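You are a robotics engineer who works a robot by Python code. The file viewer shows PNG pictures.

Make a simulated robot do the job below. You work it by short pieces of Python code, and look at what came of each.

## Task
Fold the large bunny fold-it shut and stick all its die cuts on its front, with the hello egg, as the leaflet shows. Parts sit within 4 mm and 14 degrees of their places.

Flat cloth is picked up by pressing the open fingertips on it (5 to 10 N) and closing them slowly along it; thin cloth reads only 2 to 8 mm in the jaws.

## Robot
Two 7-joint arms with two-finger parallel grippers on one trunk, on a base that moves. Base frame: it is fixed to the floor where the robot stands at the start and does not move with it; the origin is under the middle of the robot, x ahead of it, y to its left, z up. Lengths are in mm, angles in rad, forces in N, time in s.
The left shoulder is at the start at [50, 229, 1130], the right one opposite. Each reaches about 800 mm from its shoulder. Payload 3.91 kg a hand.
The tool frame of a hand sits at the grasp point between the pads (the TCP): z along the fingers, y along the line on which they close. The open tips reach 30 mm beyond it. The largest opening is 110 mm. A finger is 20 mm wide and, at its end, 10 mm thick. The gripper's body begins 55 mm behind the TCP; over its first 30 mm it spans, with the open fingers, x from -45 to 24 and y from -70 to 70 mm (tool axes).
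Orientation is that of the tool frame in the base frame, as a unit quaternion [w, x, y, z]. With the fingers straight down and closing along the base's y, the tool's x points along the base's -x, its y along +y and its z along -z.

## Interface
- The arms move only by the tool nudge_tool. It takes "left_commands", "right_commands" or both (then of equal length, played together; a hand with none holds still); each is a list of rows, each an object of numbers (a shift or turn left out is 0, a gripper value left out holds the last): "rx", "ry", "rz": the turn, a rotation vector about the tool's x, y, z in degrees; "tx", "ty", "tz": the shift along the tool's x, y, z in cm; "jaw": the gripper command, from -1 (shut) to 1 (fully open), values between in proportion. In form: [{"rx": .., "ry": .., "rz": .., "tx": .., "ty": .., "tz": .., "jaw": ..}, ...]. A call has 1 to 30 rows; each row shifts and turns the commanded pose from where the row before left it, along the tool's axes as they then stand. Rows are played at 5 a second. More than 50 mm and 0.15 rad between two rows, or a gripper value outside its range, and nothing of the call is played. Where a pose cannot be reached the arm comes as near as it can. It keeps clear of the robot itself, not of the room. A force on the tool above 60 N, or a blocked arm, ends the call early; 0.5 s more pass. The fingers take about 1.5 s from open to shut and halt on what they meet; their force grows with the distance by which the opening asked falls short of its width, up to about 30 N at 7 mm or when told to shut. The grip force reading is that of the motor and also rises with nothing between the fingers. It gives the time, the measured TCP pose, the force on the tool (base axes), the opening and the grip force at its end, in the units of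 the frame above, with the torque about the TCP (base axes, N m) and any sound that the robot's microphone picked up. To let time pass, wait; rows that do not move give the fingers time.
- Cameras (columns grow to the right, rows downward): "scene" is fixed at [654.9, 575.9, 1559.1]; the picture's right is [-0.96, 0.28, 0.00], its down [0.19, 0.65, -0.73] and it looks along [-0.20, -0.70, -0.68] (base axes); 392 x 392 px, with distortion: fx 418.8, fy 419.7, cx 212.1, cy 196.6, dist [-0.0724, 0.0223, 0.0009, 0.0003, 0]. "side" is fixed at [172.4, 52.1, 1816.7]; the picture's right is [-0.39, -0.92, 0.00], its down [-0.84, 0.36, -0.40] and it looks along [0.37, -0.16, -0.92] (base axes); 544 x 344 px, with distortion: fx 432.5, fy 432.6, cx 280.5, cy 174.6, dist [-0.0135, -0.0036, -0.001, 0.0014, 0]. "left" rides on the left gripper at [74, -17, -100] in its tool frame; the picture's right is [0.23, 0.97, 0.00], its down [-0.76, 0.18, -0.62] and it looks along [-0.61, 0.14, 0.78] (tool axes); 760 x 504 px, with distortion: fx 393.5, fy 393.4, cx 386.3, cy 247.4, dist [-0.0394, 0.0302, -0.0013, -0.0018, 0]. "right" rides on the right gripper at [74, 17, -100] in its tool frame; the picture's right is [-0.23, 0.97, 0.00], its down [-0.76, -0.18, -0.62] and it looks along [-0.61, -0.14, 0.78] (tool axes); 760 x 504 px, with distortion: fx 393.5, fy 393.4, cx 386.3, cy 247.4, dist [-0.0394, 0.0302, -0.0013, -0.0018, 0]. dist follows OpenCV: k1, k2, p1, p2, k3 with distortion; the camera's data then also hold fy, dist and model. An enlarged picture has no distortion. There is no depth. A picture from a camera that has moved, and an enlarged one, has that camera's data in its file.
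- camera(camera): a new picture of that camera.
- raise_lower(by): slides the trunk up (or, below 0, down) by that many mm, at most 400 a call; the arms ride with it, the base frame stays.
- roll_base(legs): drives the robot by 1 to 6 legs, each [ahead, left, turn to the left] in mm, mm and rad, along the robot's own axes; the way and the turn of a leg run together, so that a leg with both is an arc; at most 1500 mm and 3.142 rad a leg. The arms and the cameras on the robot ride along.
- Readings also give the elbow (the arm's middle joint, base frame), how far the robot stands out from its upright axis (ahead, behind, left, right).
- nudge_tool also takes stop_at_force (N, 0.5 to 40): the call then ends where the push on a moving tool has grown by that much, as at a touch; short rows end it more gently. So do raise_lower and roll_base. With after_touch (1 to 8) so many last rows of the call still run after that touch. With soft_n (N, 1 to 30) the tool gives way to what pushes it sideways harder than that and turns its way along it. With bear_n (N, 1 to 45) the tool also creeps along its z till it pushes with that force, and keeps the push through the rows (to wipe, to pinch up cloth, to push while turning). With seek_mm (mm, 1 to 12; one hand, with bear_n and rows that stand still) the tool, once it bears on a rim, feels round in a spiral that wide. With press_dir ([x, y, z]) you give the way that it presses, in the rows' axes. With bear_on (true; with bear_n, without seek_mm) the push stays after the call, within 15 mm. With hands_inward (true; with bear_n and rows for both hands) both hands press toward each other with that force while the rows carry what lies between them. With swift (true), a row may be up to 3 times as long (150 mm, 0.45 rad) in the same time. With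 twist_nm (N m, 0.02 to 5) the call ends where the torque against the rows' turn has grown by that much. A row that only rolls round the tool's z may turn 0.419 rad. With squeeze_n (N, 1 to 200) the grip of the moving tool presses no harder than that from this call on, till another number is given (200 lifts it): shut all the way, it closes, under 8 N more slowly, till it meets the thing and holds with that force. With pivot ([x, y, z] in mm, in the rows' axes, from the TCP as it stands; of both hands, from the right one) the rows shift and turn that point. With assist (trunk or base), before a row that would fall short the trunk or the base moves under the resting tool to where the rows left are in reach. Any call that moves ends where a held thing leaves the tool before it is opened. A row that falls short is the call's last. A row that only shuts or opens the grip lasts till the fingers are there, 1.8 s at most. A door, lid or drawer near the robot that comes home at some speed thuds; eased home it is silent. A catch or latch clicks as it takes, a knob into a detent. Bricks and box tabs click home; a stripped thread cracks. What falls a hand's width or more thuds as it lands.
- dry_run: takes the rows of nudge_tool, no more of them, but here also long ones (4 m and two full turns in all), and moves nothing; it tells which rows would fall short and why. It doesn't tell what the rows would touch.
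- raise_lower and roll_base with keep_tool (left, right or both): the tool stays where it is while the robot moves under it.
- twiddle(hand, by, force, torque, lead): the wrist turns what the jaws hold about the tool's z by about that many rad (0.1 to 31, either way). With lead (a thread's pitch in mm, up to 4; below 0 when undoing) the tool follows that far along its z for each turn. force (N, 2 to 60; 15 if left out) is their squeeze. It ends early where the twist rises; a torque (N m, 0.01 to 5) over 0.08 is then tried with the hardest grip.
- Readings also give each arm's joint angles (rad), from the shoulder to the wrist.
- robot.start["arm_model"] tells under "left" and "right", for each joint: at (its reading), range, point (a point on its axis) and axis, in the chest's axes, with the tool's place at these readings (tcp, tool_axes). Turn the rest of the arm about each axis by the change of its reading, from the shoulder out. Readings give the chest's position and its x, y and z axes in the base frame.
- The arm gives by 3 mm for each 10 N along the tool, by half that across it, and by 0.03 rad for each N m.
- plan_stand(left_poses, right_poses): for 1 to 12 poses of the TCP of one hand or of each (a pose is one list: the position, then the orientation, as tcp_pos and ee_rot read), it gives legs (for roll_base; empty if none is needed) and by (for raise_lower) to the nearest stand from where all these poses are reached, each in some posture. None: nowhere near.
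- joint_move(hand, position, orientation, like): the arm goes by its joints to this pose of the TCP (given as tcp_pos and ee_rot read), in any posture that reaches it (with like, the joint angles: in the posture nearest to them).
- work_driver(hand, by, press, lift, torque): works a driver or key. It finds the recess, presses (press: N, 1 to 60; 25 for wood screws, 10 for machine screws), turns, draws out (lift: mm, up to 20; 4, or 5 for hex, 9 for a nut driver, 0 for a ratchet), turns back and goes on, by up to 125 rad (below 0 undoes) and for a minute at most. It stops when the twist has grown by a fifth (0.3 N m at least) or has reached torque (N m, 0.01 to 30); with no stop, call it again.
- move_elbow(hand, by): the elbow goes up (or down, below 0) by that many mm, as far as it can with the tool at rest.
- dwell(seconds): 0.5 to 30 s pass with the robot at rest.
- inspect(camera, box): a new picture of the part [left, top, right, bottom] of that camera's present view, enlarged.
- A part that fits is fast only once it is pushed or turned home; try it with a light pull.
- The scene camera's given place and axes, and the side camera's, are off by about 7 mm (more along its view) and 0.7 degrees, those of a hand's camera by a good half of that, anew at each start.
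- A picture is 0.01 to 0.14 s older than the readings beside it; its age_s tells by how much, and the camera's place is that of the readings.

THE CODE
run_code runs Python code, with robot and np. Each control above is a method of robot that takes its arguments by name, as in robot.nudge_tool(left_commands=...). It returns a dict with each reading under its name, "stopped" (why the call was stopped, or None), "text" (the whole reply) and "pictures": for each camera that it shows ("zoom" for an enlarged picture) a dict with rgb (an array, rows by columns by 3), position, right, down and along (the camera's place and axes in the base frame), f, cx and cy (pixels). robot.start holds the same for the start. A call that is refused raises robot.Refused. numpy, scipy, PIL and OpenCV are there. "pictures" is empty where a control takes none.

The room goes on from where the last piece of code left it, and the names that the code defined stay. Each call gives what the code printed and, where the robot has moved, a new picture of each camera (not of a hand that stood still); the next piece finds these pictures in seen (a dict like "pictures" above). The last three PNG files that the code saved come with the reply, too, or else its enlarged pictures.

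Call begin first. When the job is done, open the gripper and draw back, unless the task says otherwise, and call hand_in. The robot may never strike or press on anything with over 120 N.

Request:
begin()

```text
The code runs in /workdir/runs/start0.
clock: 0.0
left_tcp_pos: [411.2, 58.8, 1096.4]
left_ee_rot: [-0.001, 0.0, 1.0, 0.0]
left_force: [-0.6, 0.4, -0.3]
left_wrist_torque: [-0.01, -0.01, -0.01]
left_width: 109.7
left_gripper_force: 0.1
left_joint angles: [1.632, 0.36, -1.138, 1.712, 1.702, -2.011, 1.395]
left_elbow: [345.5, 320.9, 1156.6]
right_tcp_pos: [386.7, -286.0, 1176.4]
right_ee_rot: [0.0, 0.0, 1.0, 0.0]
right_force: [0.5, 0.5, 0.2]
right_wrist_torque: [0.0, 0.03, 0.03]
right_width: 109.9
right_gripper_force: 0.0
right_joint angles: [-0.297, 2.342, 0.653, 1.78, -0.808, 1.611, -2.543]
right_elbow: [128.9, -443.5, 1339.8]
trunk travel left (down, up): [-350.0, 153.0]
robot x, y, heading: [-4.6, 2.8, -0.005]
stands out: [457.0, 295.0, 387.0, 517.0]
chest position: [-0.8, -0.6, 1131.3]
chest axes: [[1.0, 0.0, 0.0], [0.0, 1.0, 0.0], [0.0, 0.0, 1.0]]
at 0 s; pictures: scene, right, left, side
```

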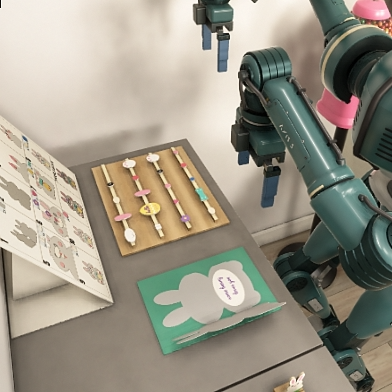

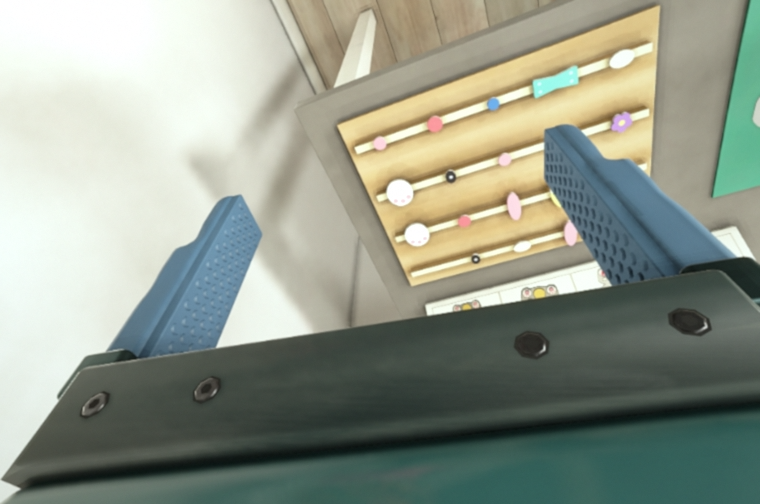

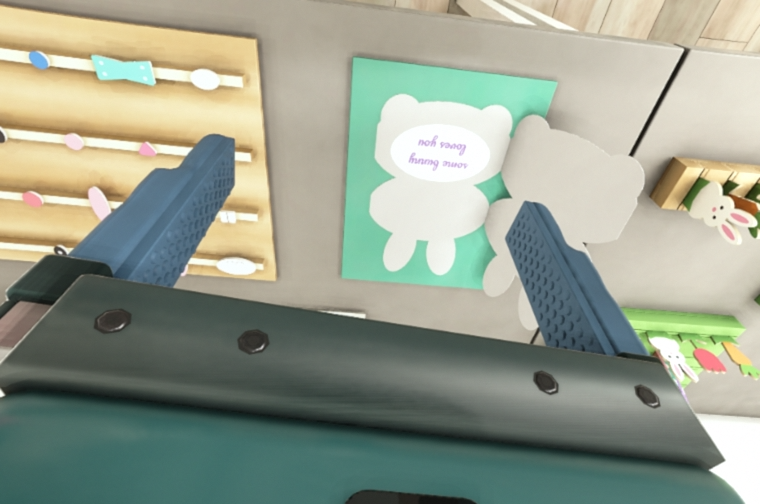

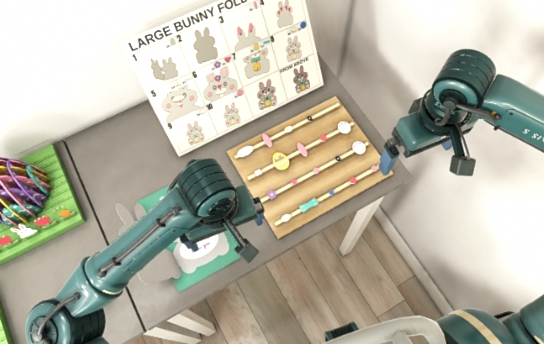

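```python
from PIL import Image
import cv2
print(robot.start.keys())
for k,v in robot.start['pictures'].items():
    print(k,{a:b for a,b in v.items() if a!='rgb'})
r=robot.inspect(camera='side',box=[120,0,330,160]); print(r['text']); Image.fromarray(r['pictures']['zoom']['rgb']).save('a.png')
r=robot.inspect(camera='side',box=[220,85,400,245]); Image.fromarray(r['pictures']['zoom']['rgb']).save('b.png')
r=robot.inspect(camera='scene',box=[120,230,300,370]); Image.fromarray(r['pictures']['zoom']['rgb']).save('c.png')
print({a:b for a,b in r['pictures']['zoom'].items() if a!='rgb'}, r['pictures']['zoom']['rgb'].shape)
```

```text
dict_keys(['stopped', 'text', 'clock', 'left_tcp_pos', 'left_ee_rot', 'left_force', 'left_wrist_torque', 'left_width', 'left_gripper_force', 'left_joint angles', 'left_elbow', 'right_tcp_pos', 'right_ee_rot', 'right_force', 'right_wrist_torque', 'right_width', 'right_gripper_force', 'right_joint angles', 'right_elbow', 'trunk travel left (down, up)', 'robot x, y, heading', 'stands out', 'chest position', 'chest axes', 'pictures', 'arm_model'])
scene {'position': array([ 654.9,  575.9, 1559.1]), 'right': array([-0.9609,  0.2767,  0.    ]), 'down': array([ 0.1886,  0.6549, -0.7318]), 'along': array([-0.2025, -0.7032, -0.6816]), 'f': 418.8, 'cx': 212.1, 'cy': 196.6, 'fy': 419.7, 'dist': array([-0.0724,  0.0223,  0.0009,  0.0003,  0.    ]), 'model': 'radial', 'age_s': 0.071}
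right {'position': array([ 312.2, -269.7, 1278.2]), 'right': array([2.269e-01, 9.739e-01, 7.000e-04]), 'down': array([ 0.7615, -0.1779,  0.6232]), 'along': array([ 0.6071, -0.1408, -0.7821]), 'f': 393.5, 'cx': 386.3, 'cy': 247.4, 'fy': 393.4, 'dist': array([-0.0394,  0.0302, -0.0013, -0.0018,  0.    ]), 'model': 'radial', 'age_s': 0.075}
left {'position': array([ 340.6,   43. , 1196.2]), 'right': array([-2.276e-01,  9.738e-01, -4.000e-04]), 'down': array([0.7626, 0.1784, 0.6218]), 'along': array([ 0.6056,  0.1412, -0.7832]), 'f': 393.5, 'cx': 386.3, 'cy': 247.4, 'fy': 393.4, 'dist': array([-0.0394,  0.0302, -0.0013, -0.0018,  0.    ]), 'model': 'radial', 'age_s': 0.063}
side {'position': array([ 172.4,   52.1, 1816.7]), 'right': array([-0.3933, -0.9194,  0.    ]), 'down': array([-0.8422,  0.3603, -0.401 ]), 'along': array([ 0.3687, -0.1577, -0.9161]), 'f': 432.5, 'cx': 280.5, 'cy': 174.6, 'fy': 432.6, 'dist': array([-0.0135, -0.0036, -0.001 ,  0.0014,  0.    ]), 'model': 'radial', 'age_s': 0.092}
2.15 times; it has an f, cx and cy of its own
{'position': array([ 654.9,  575.9, 1559.1]), 'right': array([-0.9609,  0.2767,  0.    ]), 'down': array([ 0.1886,  0.6549, -0.7318]), 'along': array([-0.2025, -0.7032, -0.6816]), 'f': 898.9, 'cx': 200.6, 'cy': -28.1, 'age_s': 0.071} (392, 392, 3)
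at 0 s; pictures: a.png, b.png, c.png
```

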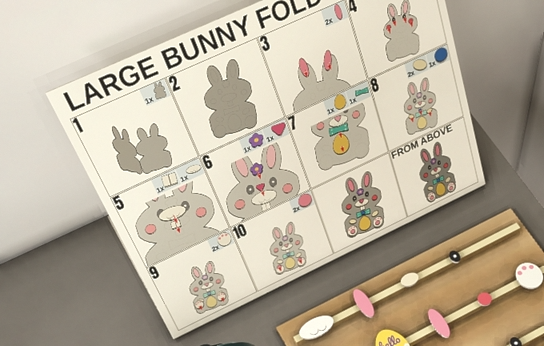

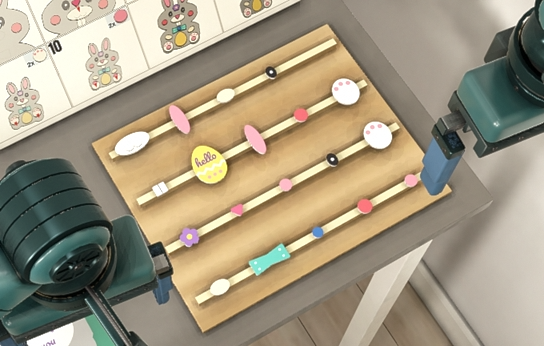

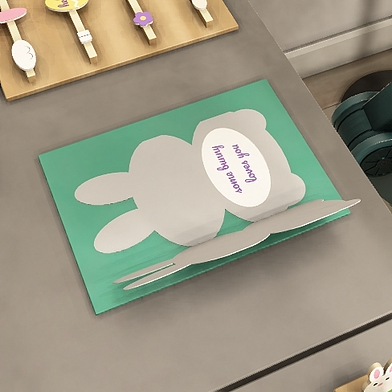

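```python
def zoom(cam,box,name=None,scale=1):
    r=robot.inspect(camera=cam,box=[int(b) for b in box]); p=r['pictures']['zoom']
    if name:
        im=Image.fromarray(p['rgb'])
        if scale!=1: im=im.resize((int(im.width*scale),int(im.height*scale)),Image.LANCZOS)
        im.save(name)
    return p
zoom('side',[135,25,235,88],'a.png',2)
zoom('side',[210,0,310,63],'b.png',2)
zoom('side',[150,65,250,128],'c.png',2)
```

```text
at 0 s; pictures: a.png, b.png, c.png
```

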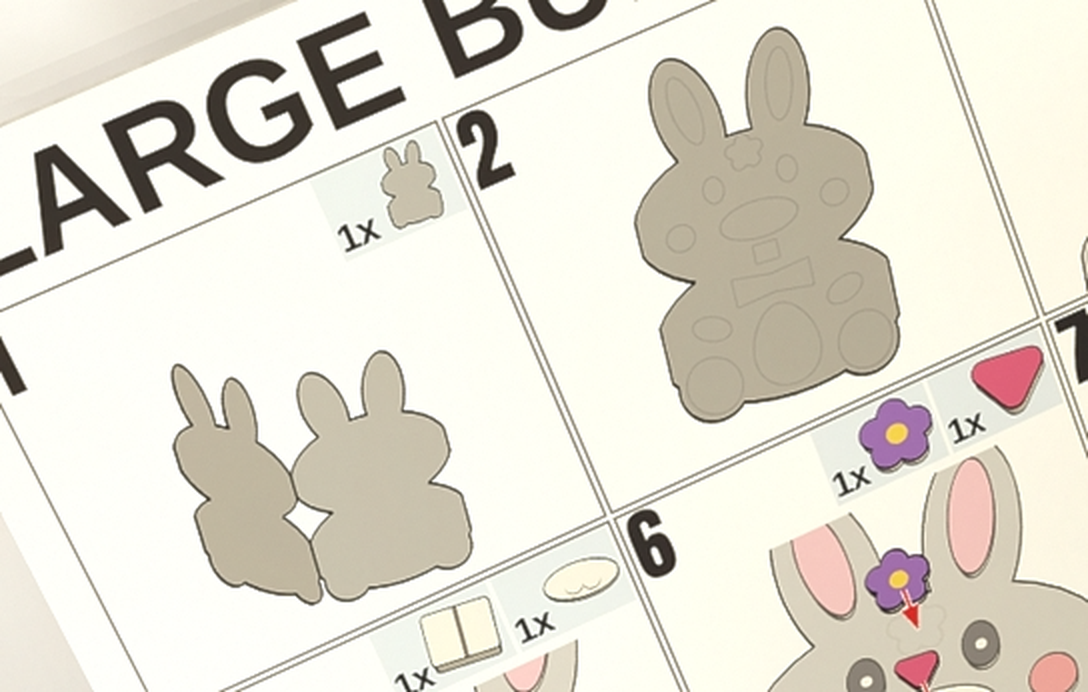

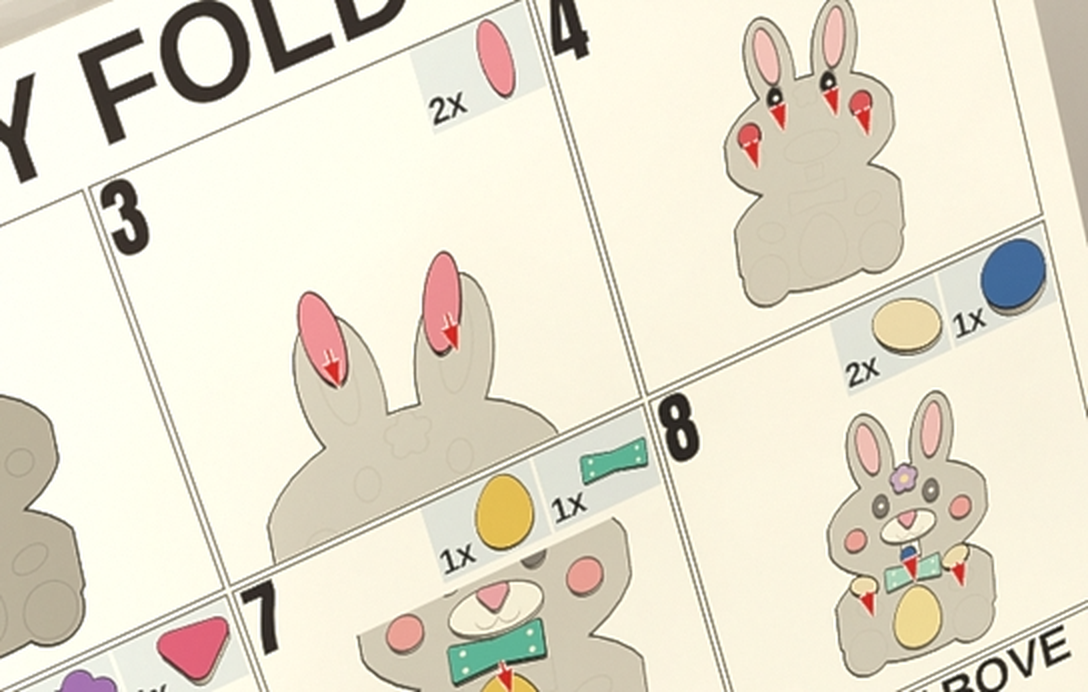

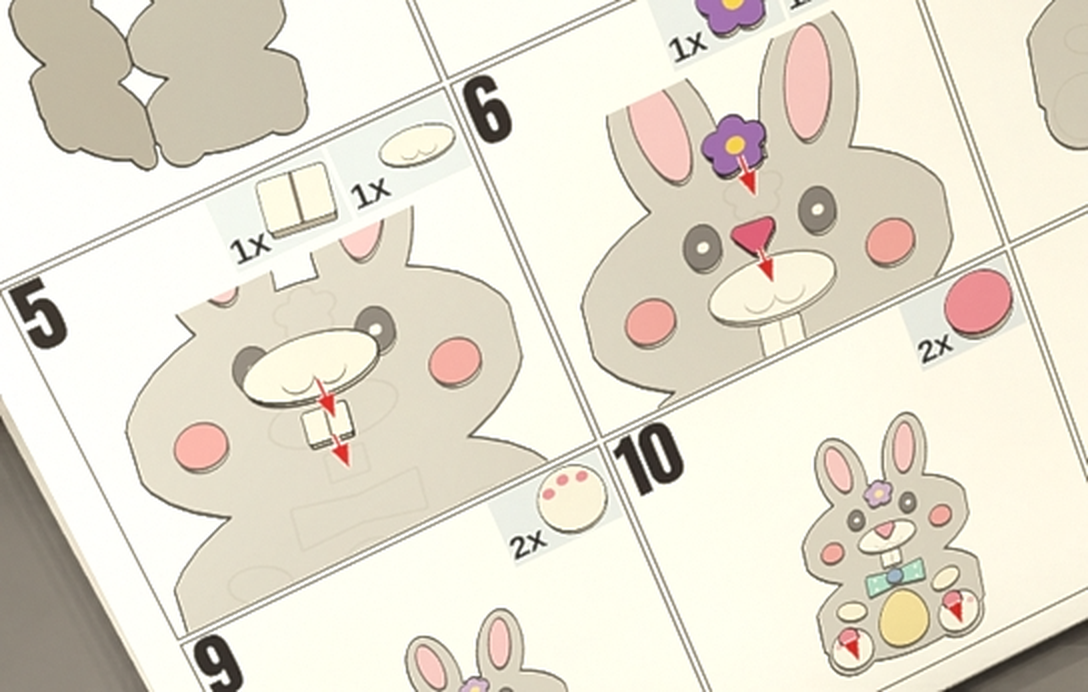

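```python
zoom('side',[230,50,330,113],'a.png',2)
zoom('side',[165,95,265,158],'b.png',2)
zoom('side',[240,-0,330,57],'c.png',2)
```

```text
at 0 s; pictures: a.png, b.png, c.png
```

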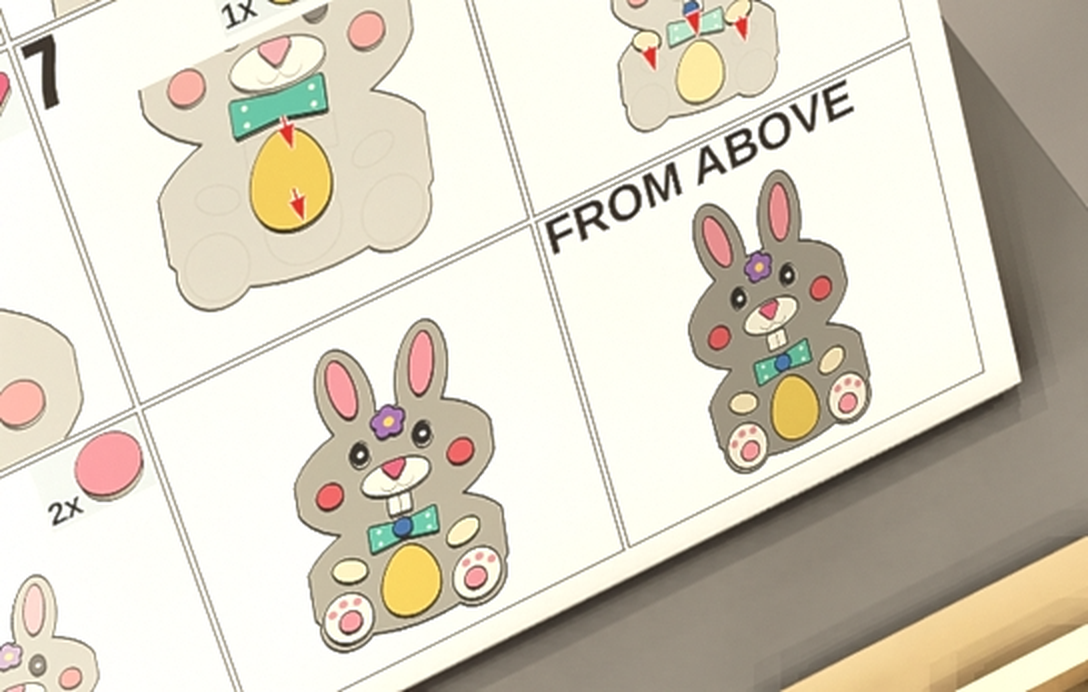

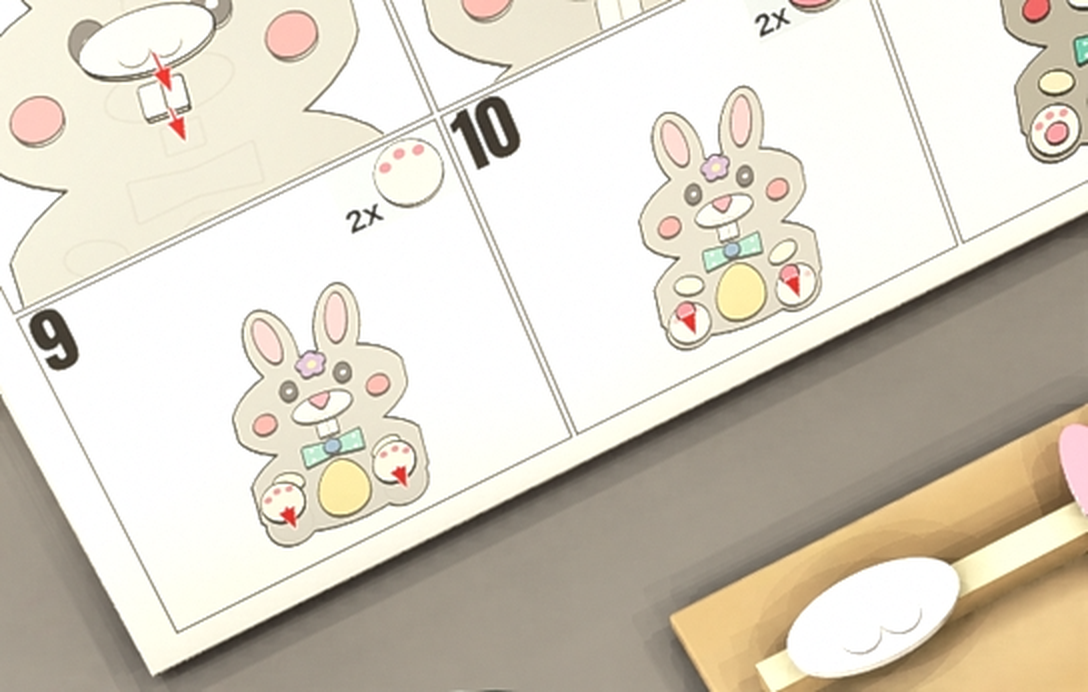

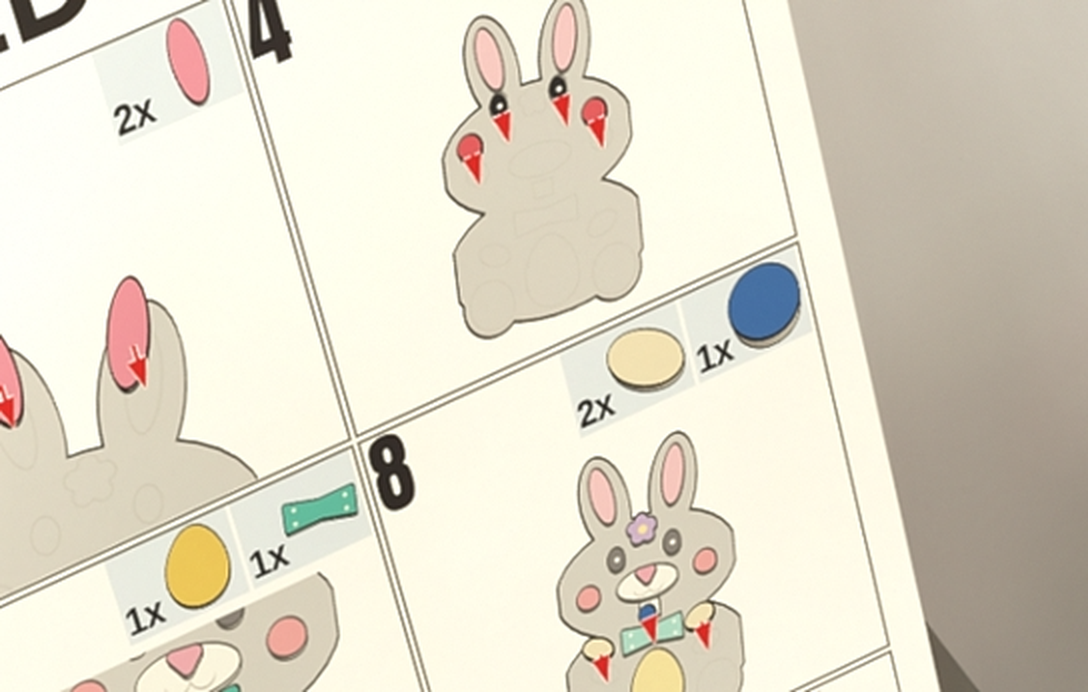

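```python
from scipy.spatial.transform import Rotation as Rot
np.set_printoptions(precision=2,suppress=True,linewidth=160)
def Kd(p):
    K=np.array([[p['f'],0,p['cx']],[0,p.get('fy',p['f']),p['cy']],[0,0,1.]])
    d=np.array(p['dist'],float) if p.get('dist') is not None else np.zeros(5)
    return K,d
def Rc(p): return np.array([p['right'],p['down'],p['along']],float).T
def ray(p,uv):
    K,d=Kd(p); uv=np.array(uv,float).reshape(-1,1,2)
    n=cv2.undistortPoints(uv,K,d).reshape(-1,2)
    v=np.c_[n,np.ones(len(n))]@Rc(p).T
    return v/np.linalg.norm(v,axis=1,keepdims=True)
def onz(p,uv,z):
    v=ray(p,uv); o=np.array(p['position'],float)
    P=o+v*((z-o[2])/v[:,2])[:,None]
    return P[0] if np.ndim(uv)==1 else P
def proj(p,P):
    K,d=Kd(p); Q=(np.array(P,float).reshape(-1,3)-p['position'])@Rc(p)
    uv,_=cv2.projectPoints(Q,np.zeros(3),np.zeros(3),K,d)
    uv=uv.reshape(-1,2)
    return uv[0] if np.ndim(P)==1 else uv
def tri(obs):
    A=np.zeros((3,3));b=np.zeros(3)
    for p,uv in obs:
        v=ray(p,uv)[0];M=np.eye(3)-np.outer(v,v);A+=M;b+=M@p['position']
    X=np.linalg.solve(A,b)
    return X,[float(np.linalg.norm(np.cross(X-p['position'],ray(p,uv)[0]))) for p,uv in obs]
S=robot.start['pictures']
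print('mat near right',tri([(S['left'],(353,57)),(S['scene'],(243,247))]))
print('mat far right',tri([(S['left'],(342,277)),(S['scene'],(136,280)),(S['side'],(166,187))]))
print('tray near left',tri([(S['left'],(257,38)),(S['scene'],(230,222)),(S['side'],(277,240)),(S['right'],(660,5))]))
print('tray far left',tri([(S['left'],(277,280)),(S['scene'],(122,256)),(S['side'],(226,151))]))
print('tray near right',tri([(S['scene'],(186,138)),(S['side'],(394,175)),(S['right'],(337,124))]))
print('tray far right',tri([(S['scene'],(91,168)),(S['side'],(337,95)),(S['right'],(411,286))]))
print(robot.start['arm_model'])
zoom('left',[330,40,670,340],'a.png',1.5)
```

```text
mat near right (array([423.42,  31.26, 860.33]), [5.186398533638999, 5.186398533638979])
mat far right (array([638.98,  97.87, 892.43]), [37.32965241790129, 30.868001375855172, 53.95640495270629])
tray near left (array([420.47, -41.39, 863.63]), [2.334754532728796, 13.82970685892912, 9.243507723802841, 6.2463682619433])
tray far left (array([677.33, -13.78, 859.68]), [3.899538638464971, 7.851319870186683, 7.164968230665806])
tray near right (array([ 450.22, -356.09,  886.16]), [11.977693959498948, 9.025937743684642, 3.7606904773411935])
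tray far right (array([ 717.3 , -333.71,  860.83]), [9.336836322848207, 9.734331603516948, 7.77211005695403])
{'left': {'at': [1.63153, 0.35936, -1.1383, 1.71182, 1.70257, -2.0101, 1.39522], 'range': [[-1.15192, 2.96706], [-0.40143, 2.56563], [-2.56563, 2.56563], [0.03491, 2.51327], [-2.86234, 2.86234], [-2.00713, 2.00713], [-3.00197, 3.00197]], 'point': [[50.0, 164.6, 0.0], [50.0, 229.0, 0.0], [136.9, 261.7, 5.3], [345.5, 321.0, 26.4], [380.1, 240.1, 69.6], [412.5, 58.3, 156.4], [412.5, 58.3, 101.4]], 'axis': [[0.0, -1.0, 0.0], [-0.0607, 0.0, 0.9982], [-0.9344, -0.3517, -0.0568], [0.2022, -0.3924, -0.8973], [-0.1589, 0.8909, -0.4254], [-0.9845, -0.1751, 0.0011], [0.001, 0.0004, 1.0]], 'slides': [False, False, False, False, False, False, False], 'tcp': [412.3, 58.2, -33.6], 'tool_axes': [[-1.0, -0.0004, 0.001], [-0.0004, 1.0, -0.0004], [-0.001, -0.0004, -1.0]]}, 'right': {'at': [-0.29688, 2.3431, 0.65206, 1.78024, -0.80756, 1.61129, -2.54277], 'range': [[-1.15192, 2.96706], [-0.40143, 2.56563], [-2.56563, 2.56563], [0.03491, 2.51327], [-2.86234, 2.86234], [-2.00713, 2.00713], [-3.00197, 3.00197]], 'point': [[50.0, -164.6, 0.0], [50.0, -229.0, 0.0], [69.0, -295.6, 62.1], [131.0, -442.6, 210.5], [217.9, -400.8, 228.2], [386.3, -285.9, 236.5], [386.3, -285.9, 181.5]], 'axis': [[0.0, -1.0, 0.0], [-0.9563, 0.0, 0.2925], [0.2041, -0.7164, 0.6672], [-0.4138, 0.5546, 0.722], [0.8254, 0.5631, 0.0406], [-0.5636, 0.8261, -0.0001], [0.0001, -0.0001, -1.0]], 'slides': [False, False, False, False, False, False, False], 'tcp': [386.3, -285.9, 46.5], 'tool_axes': [[-1.0, 0.0002, -0.0001], [0.0002, 1.0, -0.0001], [0.0001, -0.0001, -1.0]]}}
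at 0 s; pictures: a.png
```

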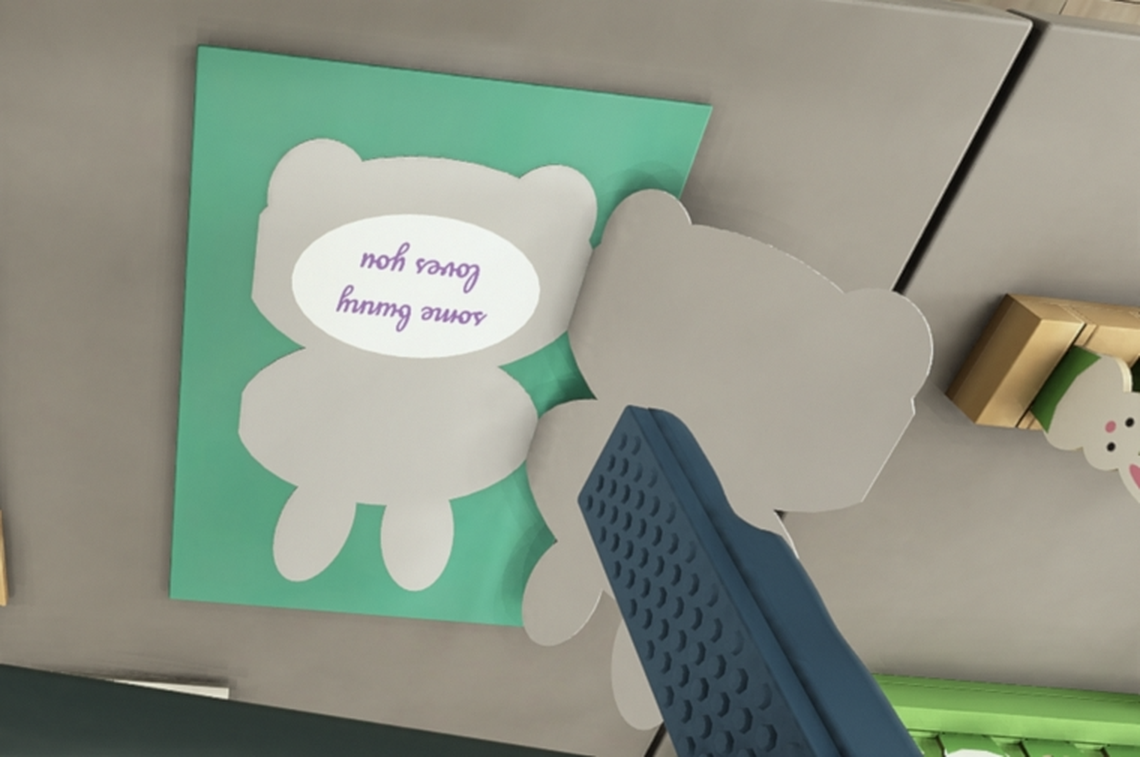

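```python
zoom('scene',[220,180,392,392],'a.png',2)
zoom('side',[100,170,480,344],'b.png',2)
for nm,uv in [('mat nr',(353,57)),('mat nl',(557,81)),('mat fr',(342,277)),('edge',(685,46)),('edge2',(400,8)),('tray nl',(257,38)),('tray fl',(277,280))]:
    print(nm,onz(S['left'],uv,860))
for nm,uv in [('table corner',(296,104)),('edge',(560,3)),('tray nr',(337,124)),('tray nl',(660,5)),('tray fr',(411,286))]:
    print(nm,onz(S['right'],uv,860))
q=[0,0,1,0]
print(robot.plan_stand(right_poses=[[690,-260,900]+q,[660,-40,900]+q,[460,-320,900]+q,[460,-60,900]+q,[630,150,895]+q,[470,170,895]+q]))
```

```text
mat nr [419.16  34.29 860.  ]
mat nl [398.24 200.94 860.  ]
mat fr [655.03  63.54 860.  ]
edge [351.41 286.12 860.  ]
edge2 [377.97  62.23 860.  ]
tray nl [422.48 -40.24 860.  ]
tray fl [677.25  -9.83 860.  ]
table corner [ 426.54 -393.83  860.  ]
edge [ 394.24 -124.47  860.  ]
tray nr [ 457.23 -358.21  860.  ]
tray nl [417.02 -34.7  860.  ]
tray fr [ 716.09 -326.01  860.  ]
{'stopped': None, 'text': 'legs: [[75.0, 75.0, 0.0], [0.0, 0.0, 0.524]]\nby: 0.0', 'legs': [[75.0, 75.0, 0.0], [0.0, 0.0, 0.524]], 'by': 0.0, 'pictures': {}}
at 0 s; pictures: scene, side, a.png, b.png
```

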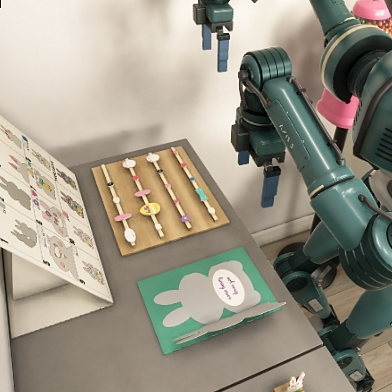

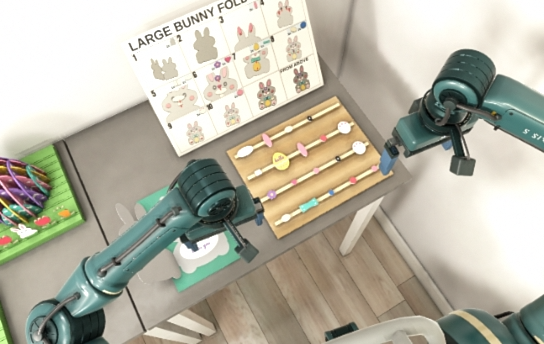

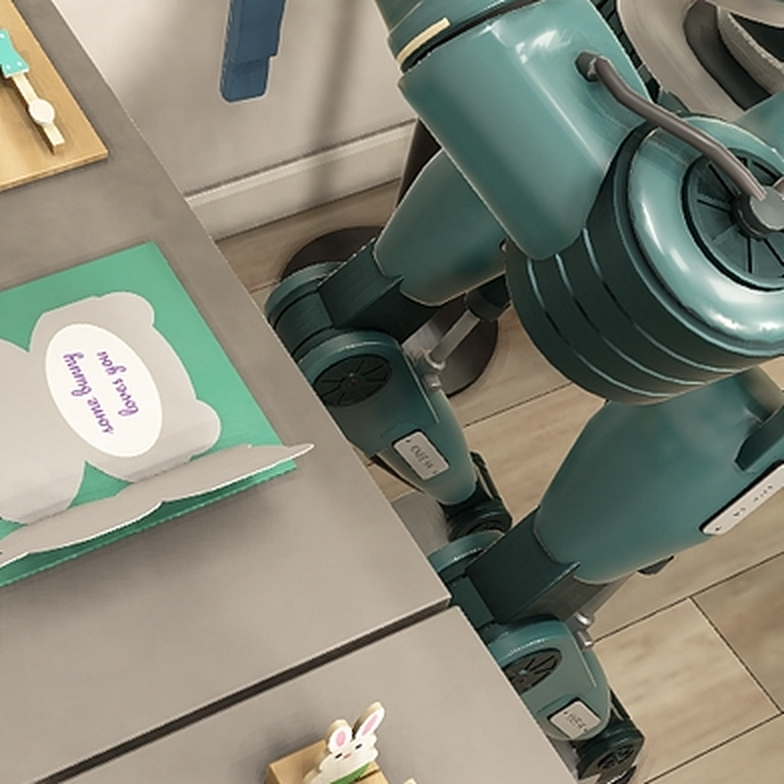

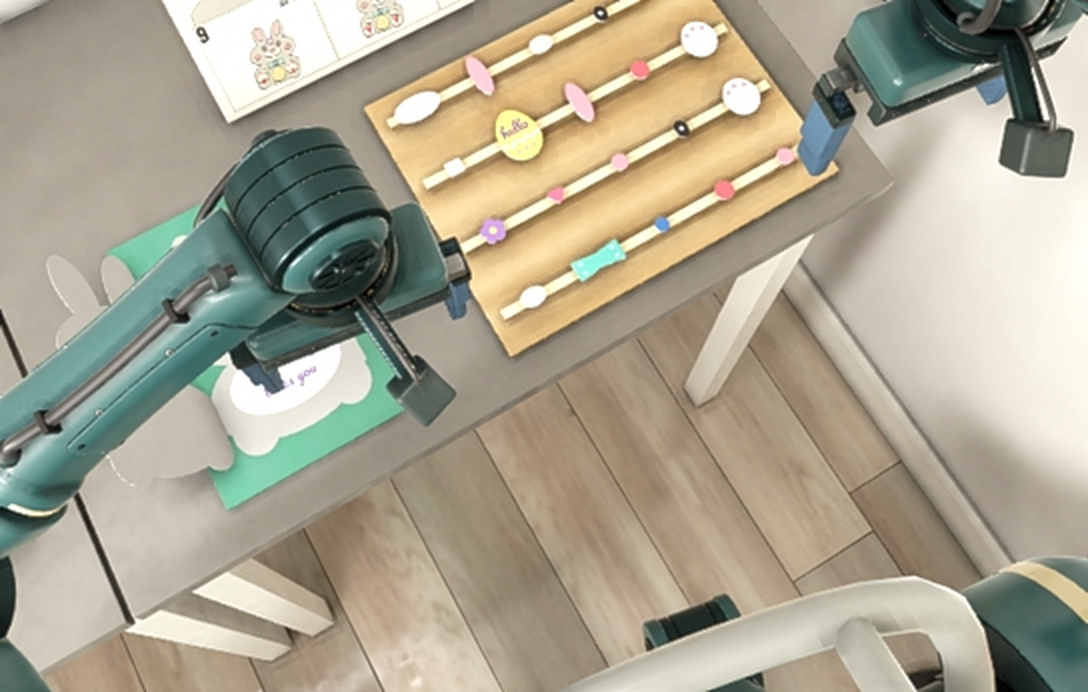

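```python
p=zoom('side',[100,170,480,344])
for nm,uv in [('leg right foot',(697,405)),('leg left foot',(312,636)),('leg left2',(270,660)),('base1',(800,290)),('base2',(985,570))]:
    print(nm,onz(p,np.array(uv)/2,0))
ps=zoom('scene',[220,180,392,392])
print('knee',tri([(p,(690/2,612/2)),(ps,(300/2,290/2))]))
for nm,uv in [('leaflet bl',(180,155)),('leaflet br',(324,84))]:
    print(nm,onz(S['side'],uv,860))
print('leaflet bl',tri([(S['side'],(179,156)),(S['scene'],(113,303))]))
print('leaflet tl',tri([(S['side'],(128,41)),(S['scene'],(0,246))]))
print('cover foot tip',tri([(S['left'],(641,160)),(S['scene'],(286,303))]))
```

```text
leg right foot [ 452.51 -357.71    0.  ]
leg left foot [373.11 275.89   0.  ]
leg left2 [366.58 339.15   0.  ]
base1 [ 550.64 -584.32    0.  ]
base2 [  82.07 -626.49    0.  ]
knee (array([ 199.92, -151.19,  511.83]), [13.869373288092902, 13.869373288092856])
leaflet bl [703.43  94.69 860.  ]
leaflet br [ 753.59 -322.18  860.  ]
leaflet bl (array([710.01,  94.77, 857.3 ]), [6.762885685264322, 6.7628856852642985])
leaflet tl (array([ 854.05,  106.54, 1099.79]), [11.036442249505084, 11.036442249505077])
cover foot tip (array([421.57, 237.  , 950.68]), [6.056755921505839, 6.056755921505799])
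at 0 s; pictures: 016_zoom.png, 017_zoom.png
```

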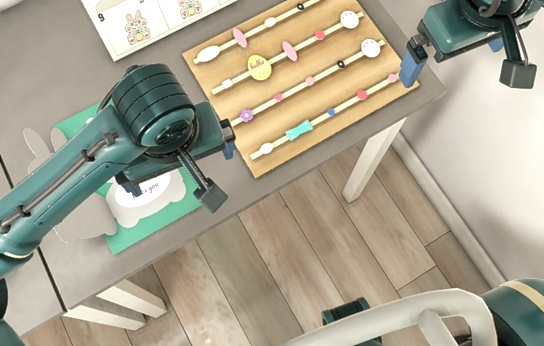

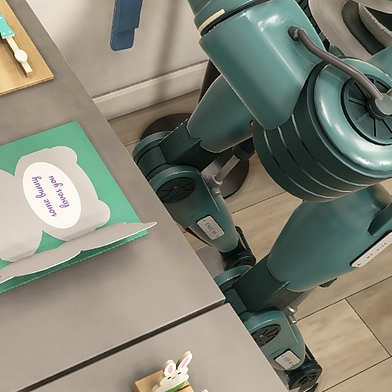

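```python
print(onz(S['scene'],(295,258),0))
r=robot.roll_base(legs=[[80,40,0],[0,0,0.33]]); print(r['text'])
ST=r
```

```text
[ -67.81 -514.94    0.  ]
clock: 2.4
left_tcp_pos: [449.8, 230.9, 1096.0]
left_ee_rot: [-0.001, -0.166, 0.986, -0.001]
left_force: [0.8, 0.3, -0.1]
left_wrist_torque: [-0.01, -0.01, 0.03]
left_width: 109.7
left_gripper_force: 0.0
left_joint angles: [1.632, 0.36, -1.138, 1.712, 1.702, -2.011, 1.395]
left_elbow: [300.6, 456.5, 1157.6]
right_tcp_pos: [538.0, -103.7, 1177.4]
right_ee_rot: [0.0, -0.165, 0.986, 0.0]
right_force: [-0.9, 0.6, -0.5]
right_wrist_torque: [0.0, -0.01, 0.01]
right_width: 109.9
right_gripper_force: 0.1
right_joint angles: [-0.297, 2.344, 0.653, 1.78, -0.808, 1.611, -2.543]
right_elbow: [345.9, -333.6, 1339.2]
trunk travel left (down, up): [-350.0, 153.0]
robot x, y, heading: [79.8, 39.4, 0.332]
stands out: [458.0, 295.0, 387.0, 517.0]
chest position: [78.3, 40.2, 1131.0]
chest axes: [[0.9451, 0.3269, -0.0001], [-0.3269, 0.9451, -0.0002], [0.0, 0.0002, 1.0]]
at 2 s; pictures: scene, right, left, side
```

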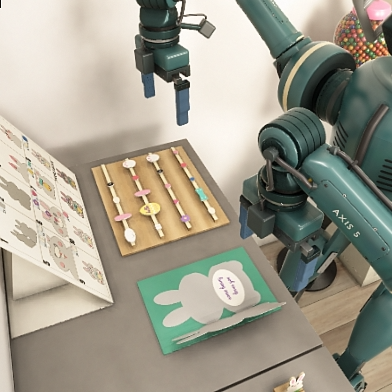

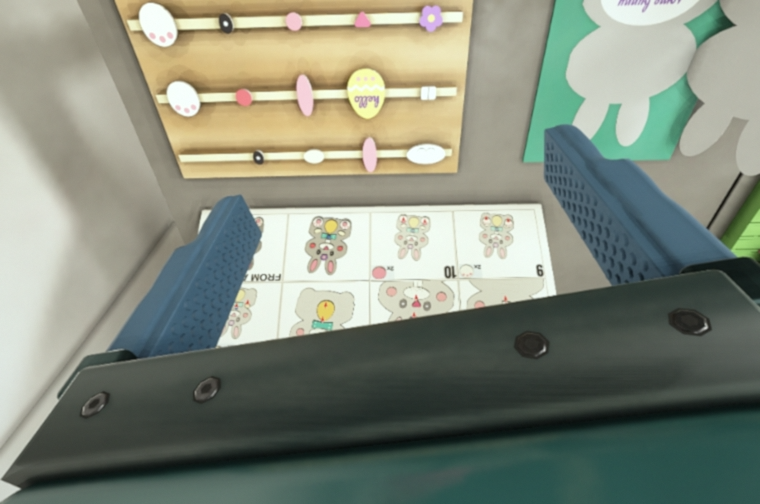

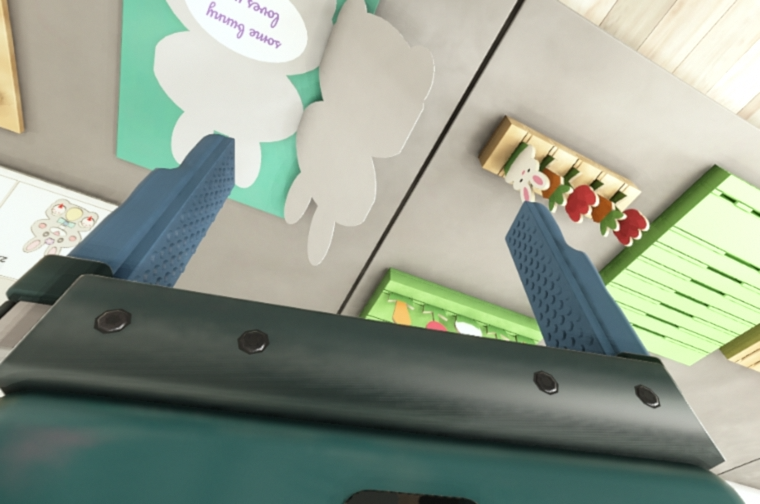

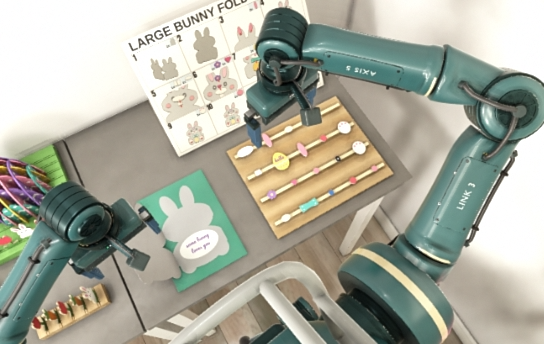

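```python
def upd(r):
    global ST
    if 'right_tcp_pos' in r: ST=r
    return r
def q2R(q): return Rot.from_quat([q[1],q[2],q[3],q[0]]).as_matrix()
def R2q(R):
    x,y,z,w=Rot.from_matrix(R).as_quat(); return [w,x,y,z]
def pose(h,st=None):
    st=st or ST
    return np.array(st[h+'_tcp_pos'],float),q2R(st[h+'_ee_rot'])
R0=np.diag([-1.,1,-1])
def Rz(d): return Rot.from_euler('z',d,degrees=True).as_matrix()
def Rdown(yaw,pitch=0,roll=0):
    # pitch>0: fingers lean back toward the camera side (camera looks more straight down)
    return Rz(yaw)@Rot.from_euler('y',pitch,degrees=True).as_matrix()@Rot.from_euler('x',roll,degrees=True).as_matrix()@R0
def mkrows(p0,Ra,p1,Rb,step=30,astep=7.5,jaw=None,nmin=1):
    rv=Rot.from_matrix(Ra.T@Rb).as_rotvec()
    n=int(max(nmin,np.ceil(np.linalg.norm(p1-p0)/step),np.ceil(np.degrees(np.linalg.norm(rv))/astep)))
    rows=[];R=Ra.copy();d=(p1-p0)/n;dr=rv/n
    for i in range(n):
        t=R.T@d/10;a=np.degrees(dr)
        row=dict(tx=float(t[0]),ty=float(t[1]),tz=float(t[2]),rx=float(a[0]),ry=float(a[1]),rz=float(a[2]))
        if jaw is not None: row['jaw']=float(jaw)
        rows.append(row);R=R@Rot.from_rotvec(dr).as_matrix()
    return rows
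def play(h,rows,**kw):
    for i in range(0,len(rows),30):
        r=upd(robot.nudge_tool(**{h+'_commands':rows[i:i+30]},**kw))
        if r['stopped']: print('STOPPED',r['stopped']); break
    return r
def go(h,p,R=None,step=30,astep=7.5,jaw=None,tail=1,**kw):
    p0,Ra=pose(h)
    if R is None: R=Ra
    rows=mkrows(p0,Ra,np.array(p,float),R,step,astep,jaw)+[{'tx':0.0}]*tail
    return play(h,rows,**kw)
def err(h,p,R):
    p0,Ra=pose(h); return p0-np.array(p),np.degrees(Rot.from_matrix(Ra@R.T).as_rotvec())
def show(h):
    p,R=pose(h); e=Rot.from_matrix(R@R0.T).as_euler('ZYX',degrees=True)
    print(h,'p',p,'ypr',e,'F',np.array(ST[h+'_force']),'w',ST[h+'_width'],'gf',ST[h+'_gripper_force'],'q',np.array(ST[h+'_joint angles']),'elb',np.array(ST[h+'_elbow']),'t',ST['clock'])
def dry(h,p,R):
    p0,Ra=pose(h); rows=mkrows(p0,Ra,np.array(p,float),R,60,15)
    return robot.dry_run(**{h+'_commands':rows})['text']
def save(img,name,scale=1):
    im=Image.fromarray(img)
    if scale!=1: im=im.resize((int(im.width*scale),int(im.height*scale)),Image.LANCZOS)
    im.save(name)
P=[530,-170,1030];R=Rdown(20,20)
print(dry('right',P,R))
r=go('right',P,R); print(r['text']); print(err('right',P,R)); print(r['pictures'].keys())
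```

```text
every row is in reach
clock: 4.1
left_tcp_pos: [449.4, 230.9, 1096.2]
left_ee_rot: [0.0, -0.166, 0.986, 0.0]
left_force: [0.2, -1.0, -0.3]
left_wrist_torque: [0.01, -0.01, 0.02]
left_width: 109.7
left_gripper_force: 0.1
left_joint angles: [1.632, 0.36, -1.138, 1.712, 1.702, -2.011, 1.395]
left_elbow: [300.6, 456.5, 1157.6]
right_tcp_pos: [528.4, -170.6, 1029.9]
right_ee_rot: [-0.172, -0.171, 0.97, -0.028]
right_force: [-0.3, -0.4, 0.1]
right_wrist_torque: [0.02, -0.01, -0.02]
right_width: 109.9
right_gripper_force: 0.1
right_joint angles: [-0.525, 2.199, 0.454, 1.859, -0.918, 1.592, -2.66]
right_elbow: [385.8, -356.1, 1282.8]
right joints allow a turn about the tool's z of: [5.934, -0.349]
trunk travel left (down, up): [-350.0, 153.0]
robot x, y, heading: [79.8, 39.4, 0.332]
stands out: [476.0, 295.0, 387.0, 548.0]
chest position: [78.1, 40.1, 1131.0]
chest axes: [[0.9449, 0.3273, 0.0002], [-0.3273, 0.9449, -0.0002], [-0.0003, 0.0001, 1.0]]
(array([-1.6, -0.6, -0.1]), array([ 0.22,  0.15, -0.05]))
dict_keys([])
at 4 s; pictures: scene, right, side
```

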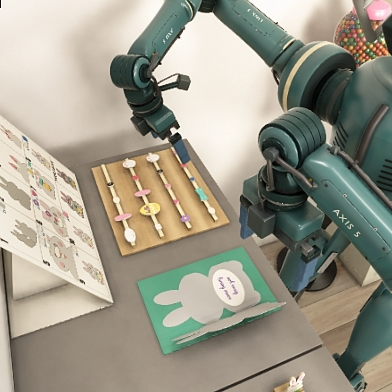

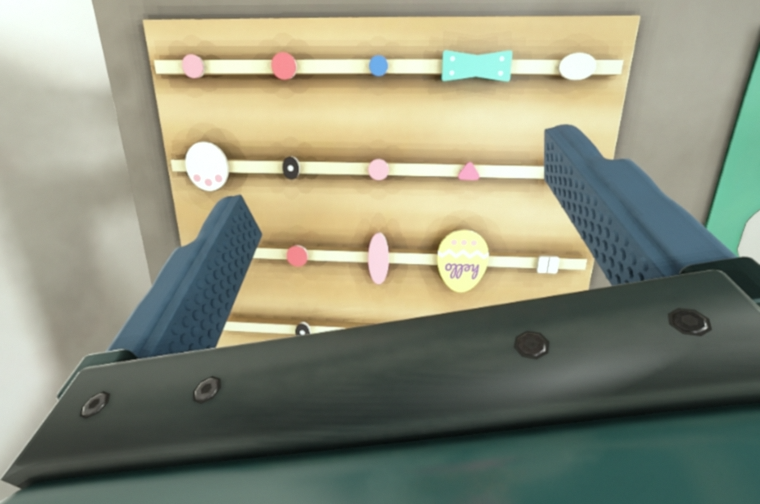

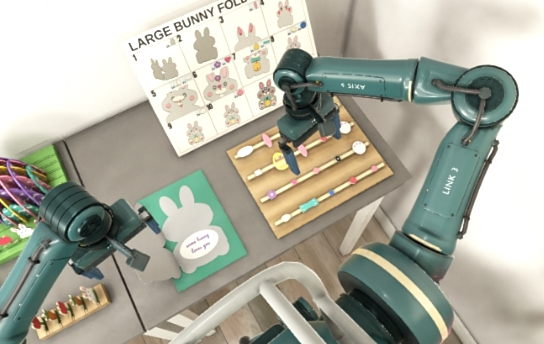

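```python
zoom('right',[140,20,400,192],'a.png',1.4)
zoom('right',[400,20,660,192],'b.png',1.4)
zoom('right',[340,150,600,322],'c.png',1.4)
```

```text
at 4 s; pictures: a.png, b.png, c.png
```

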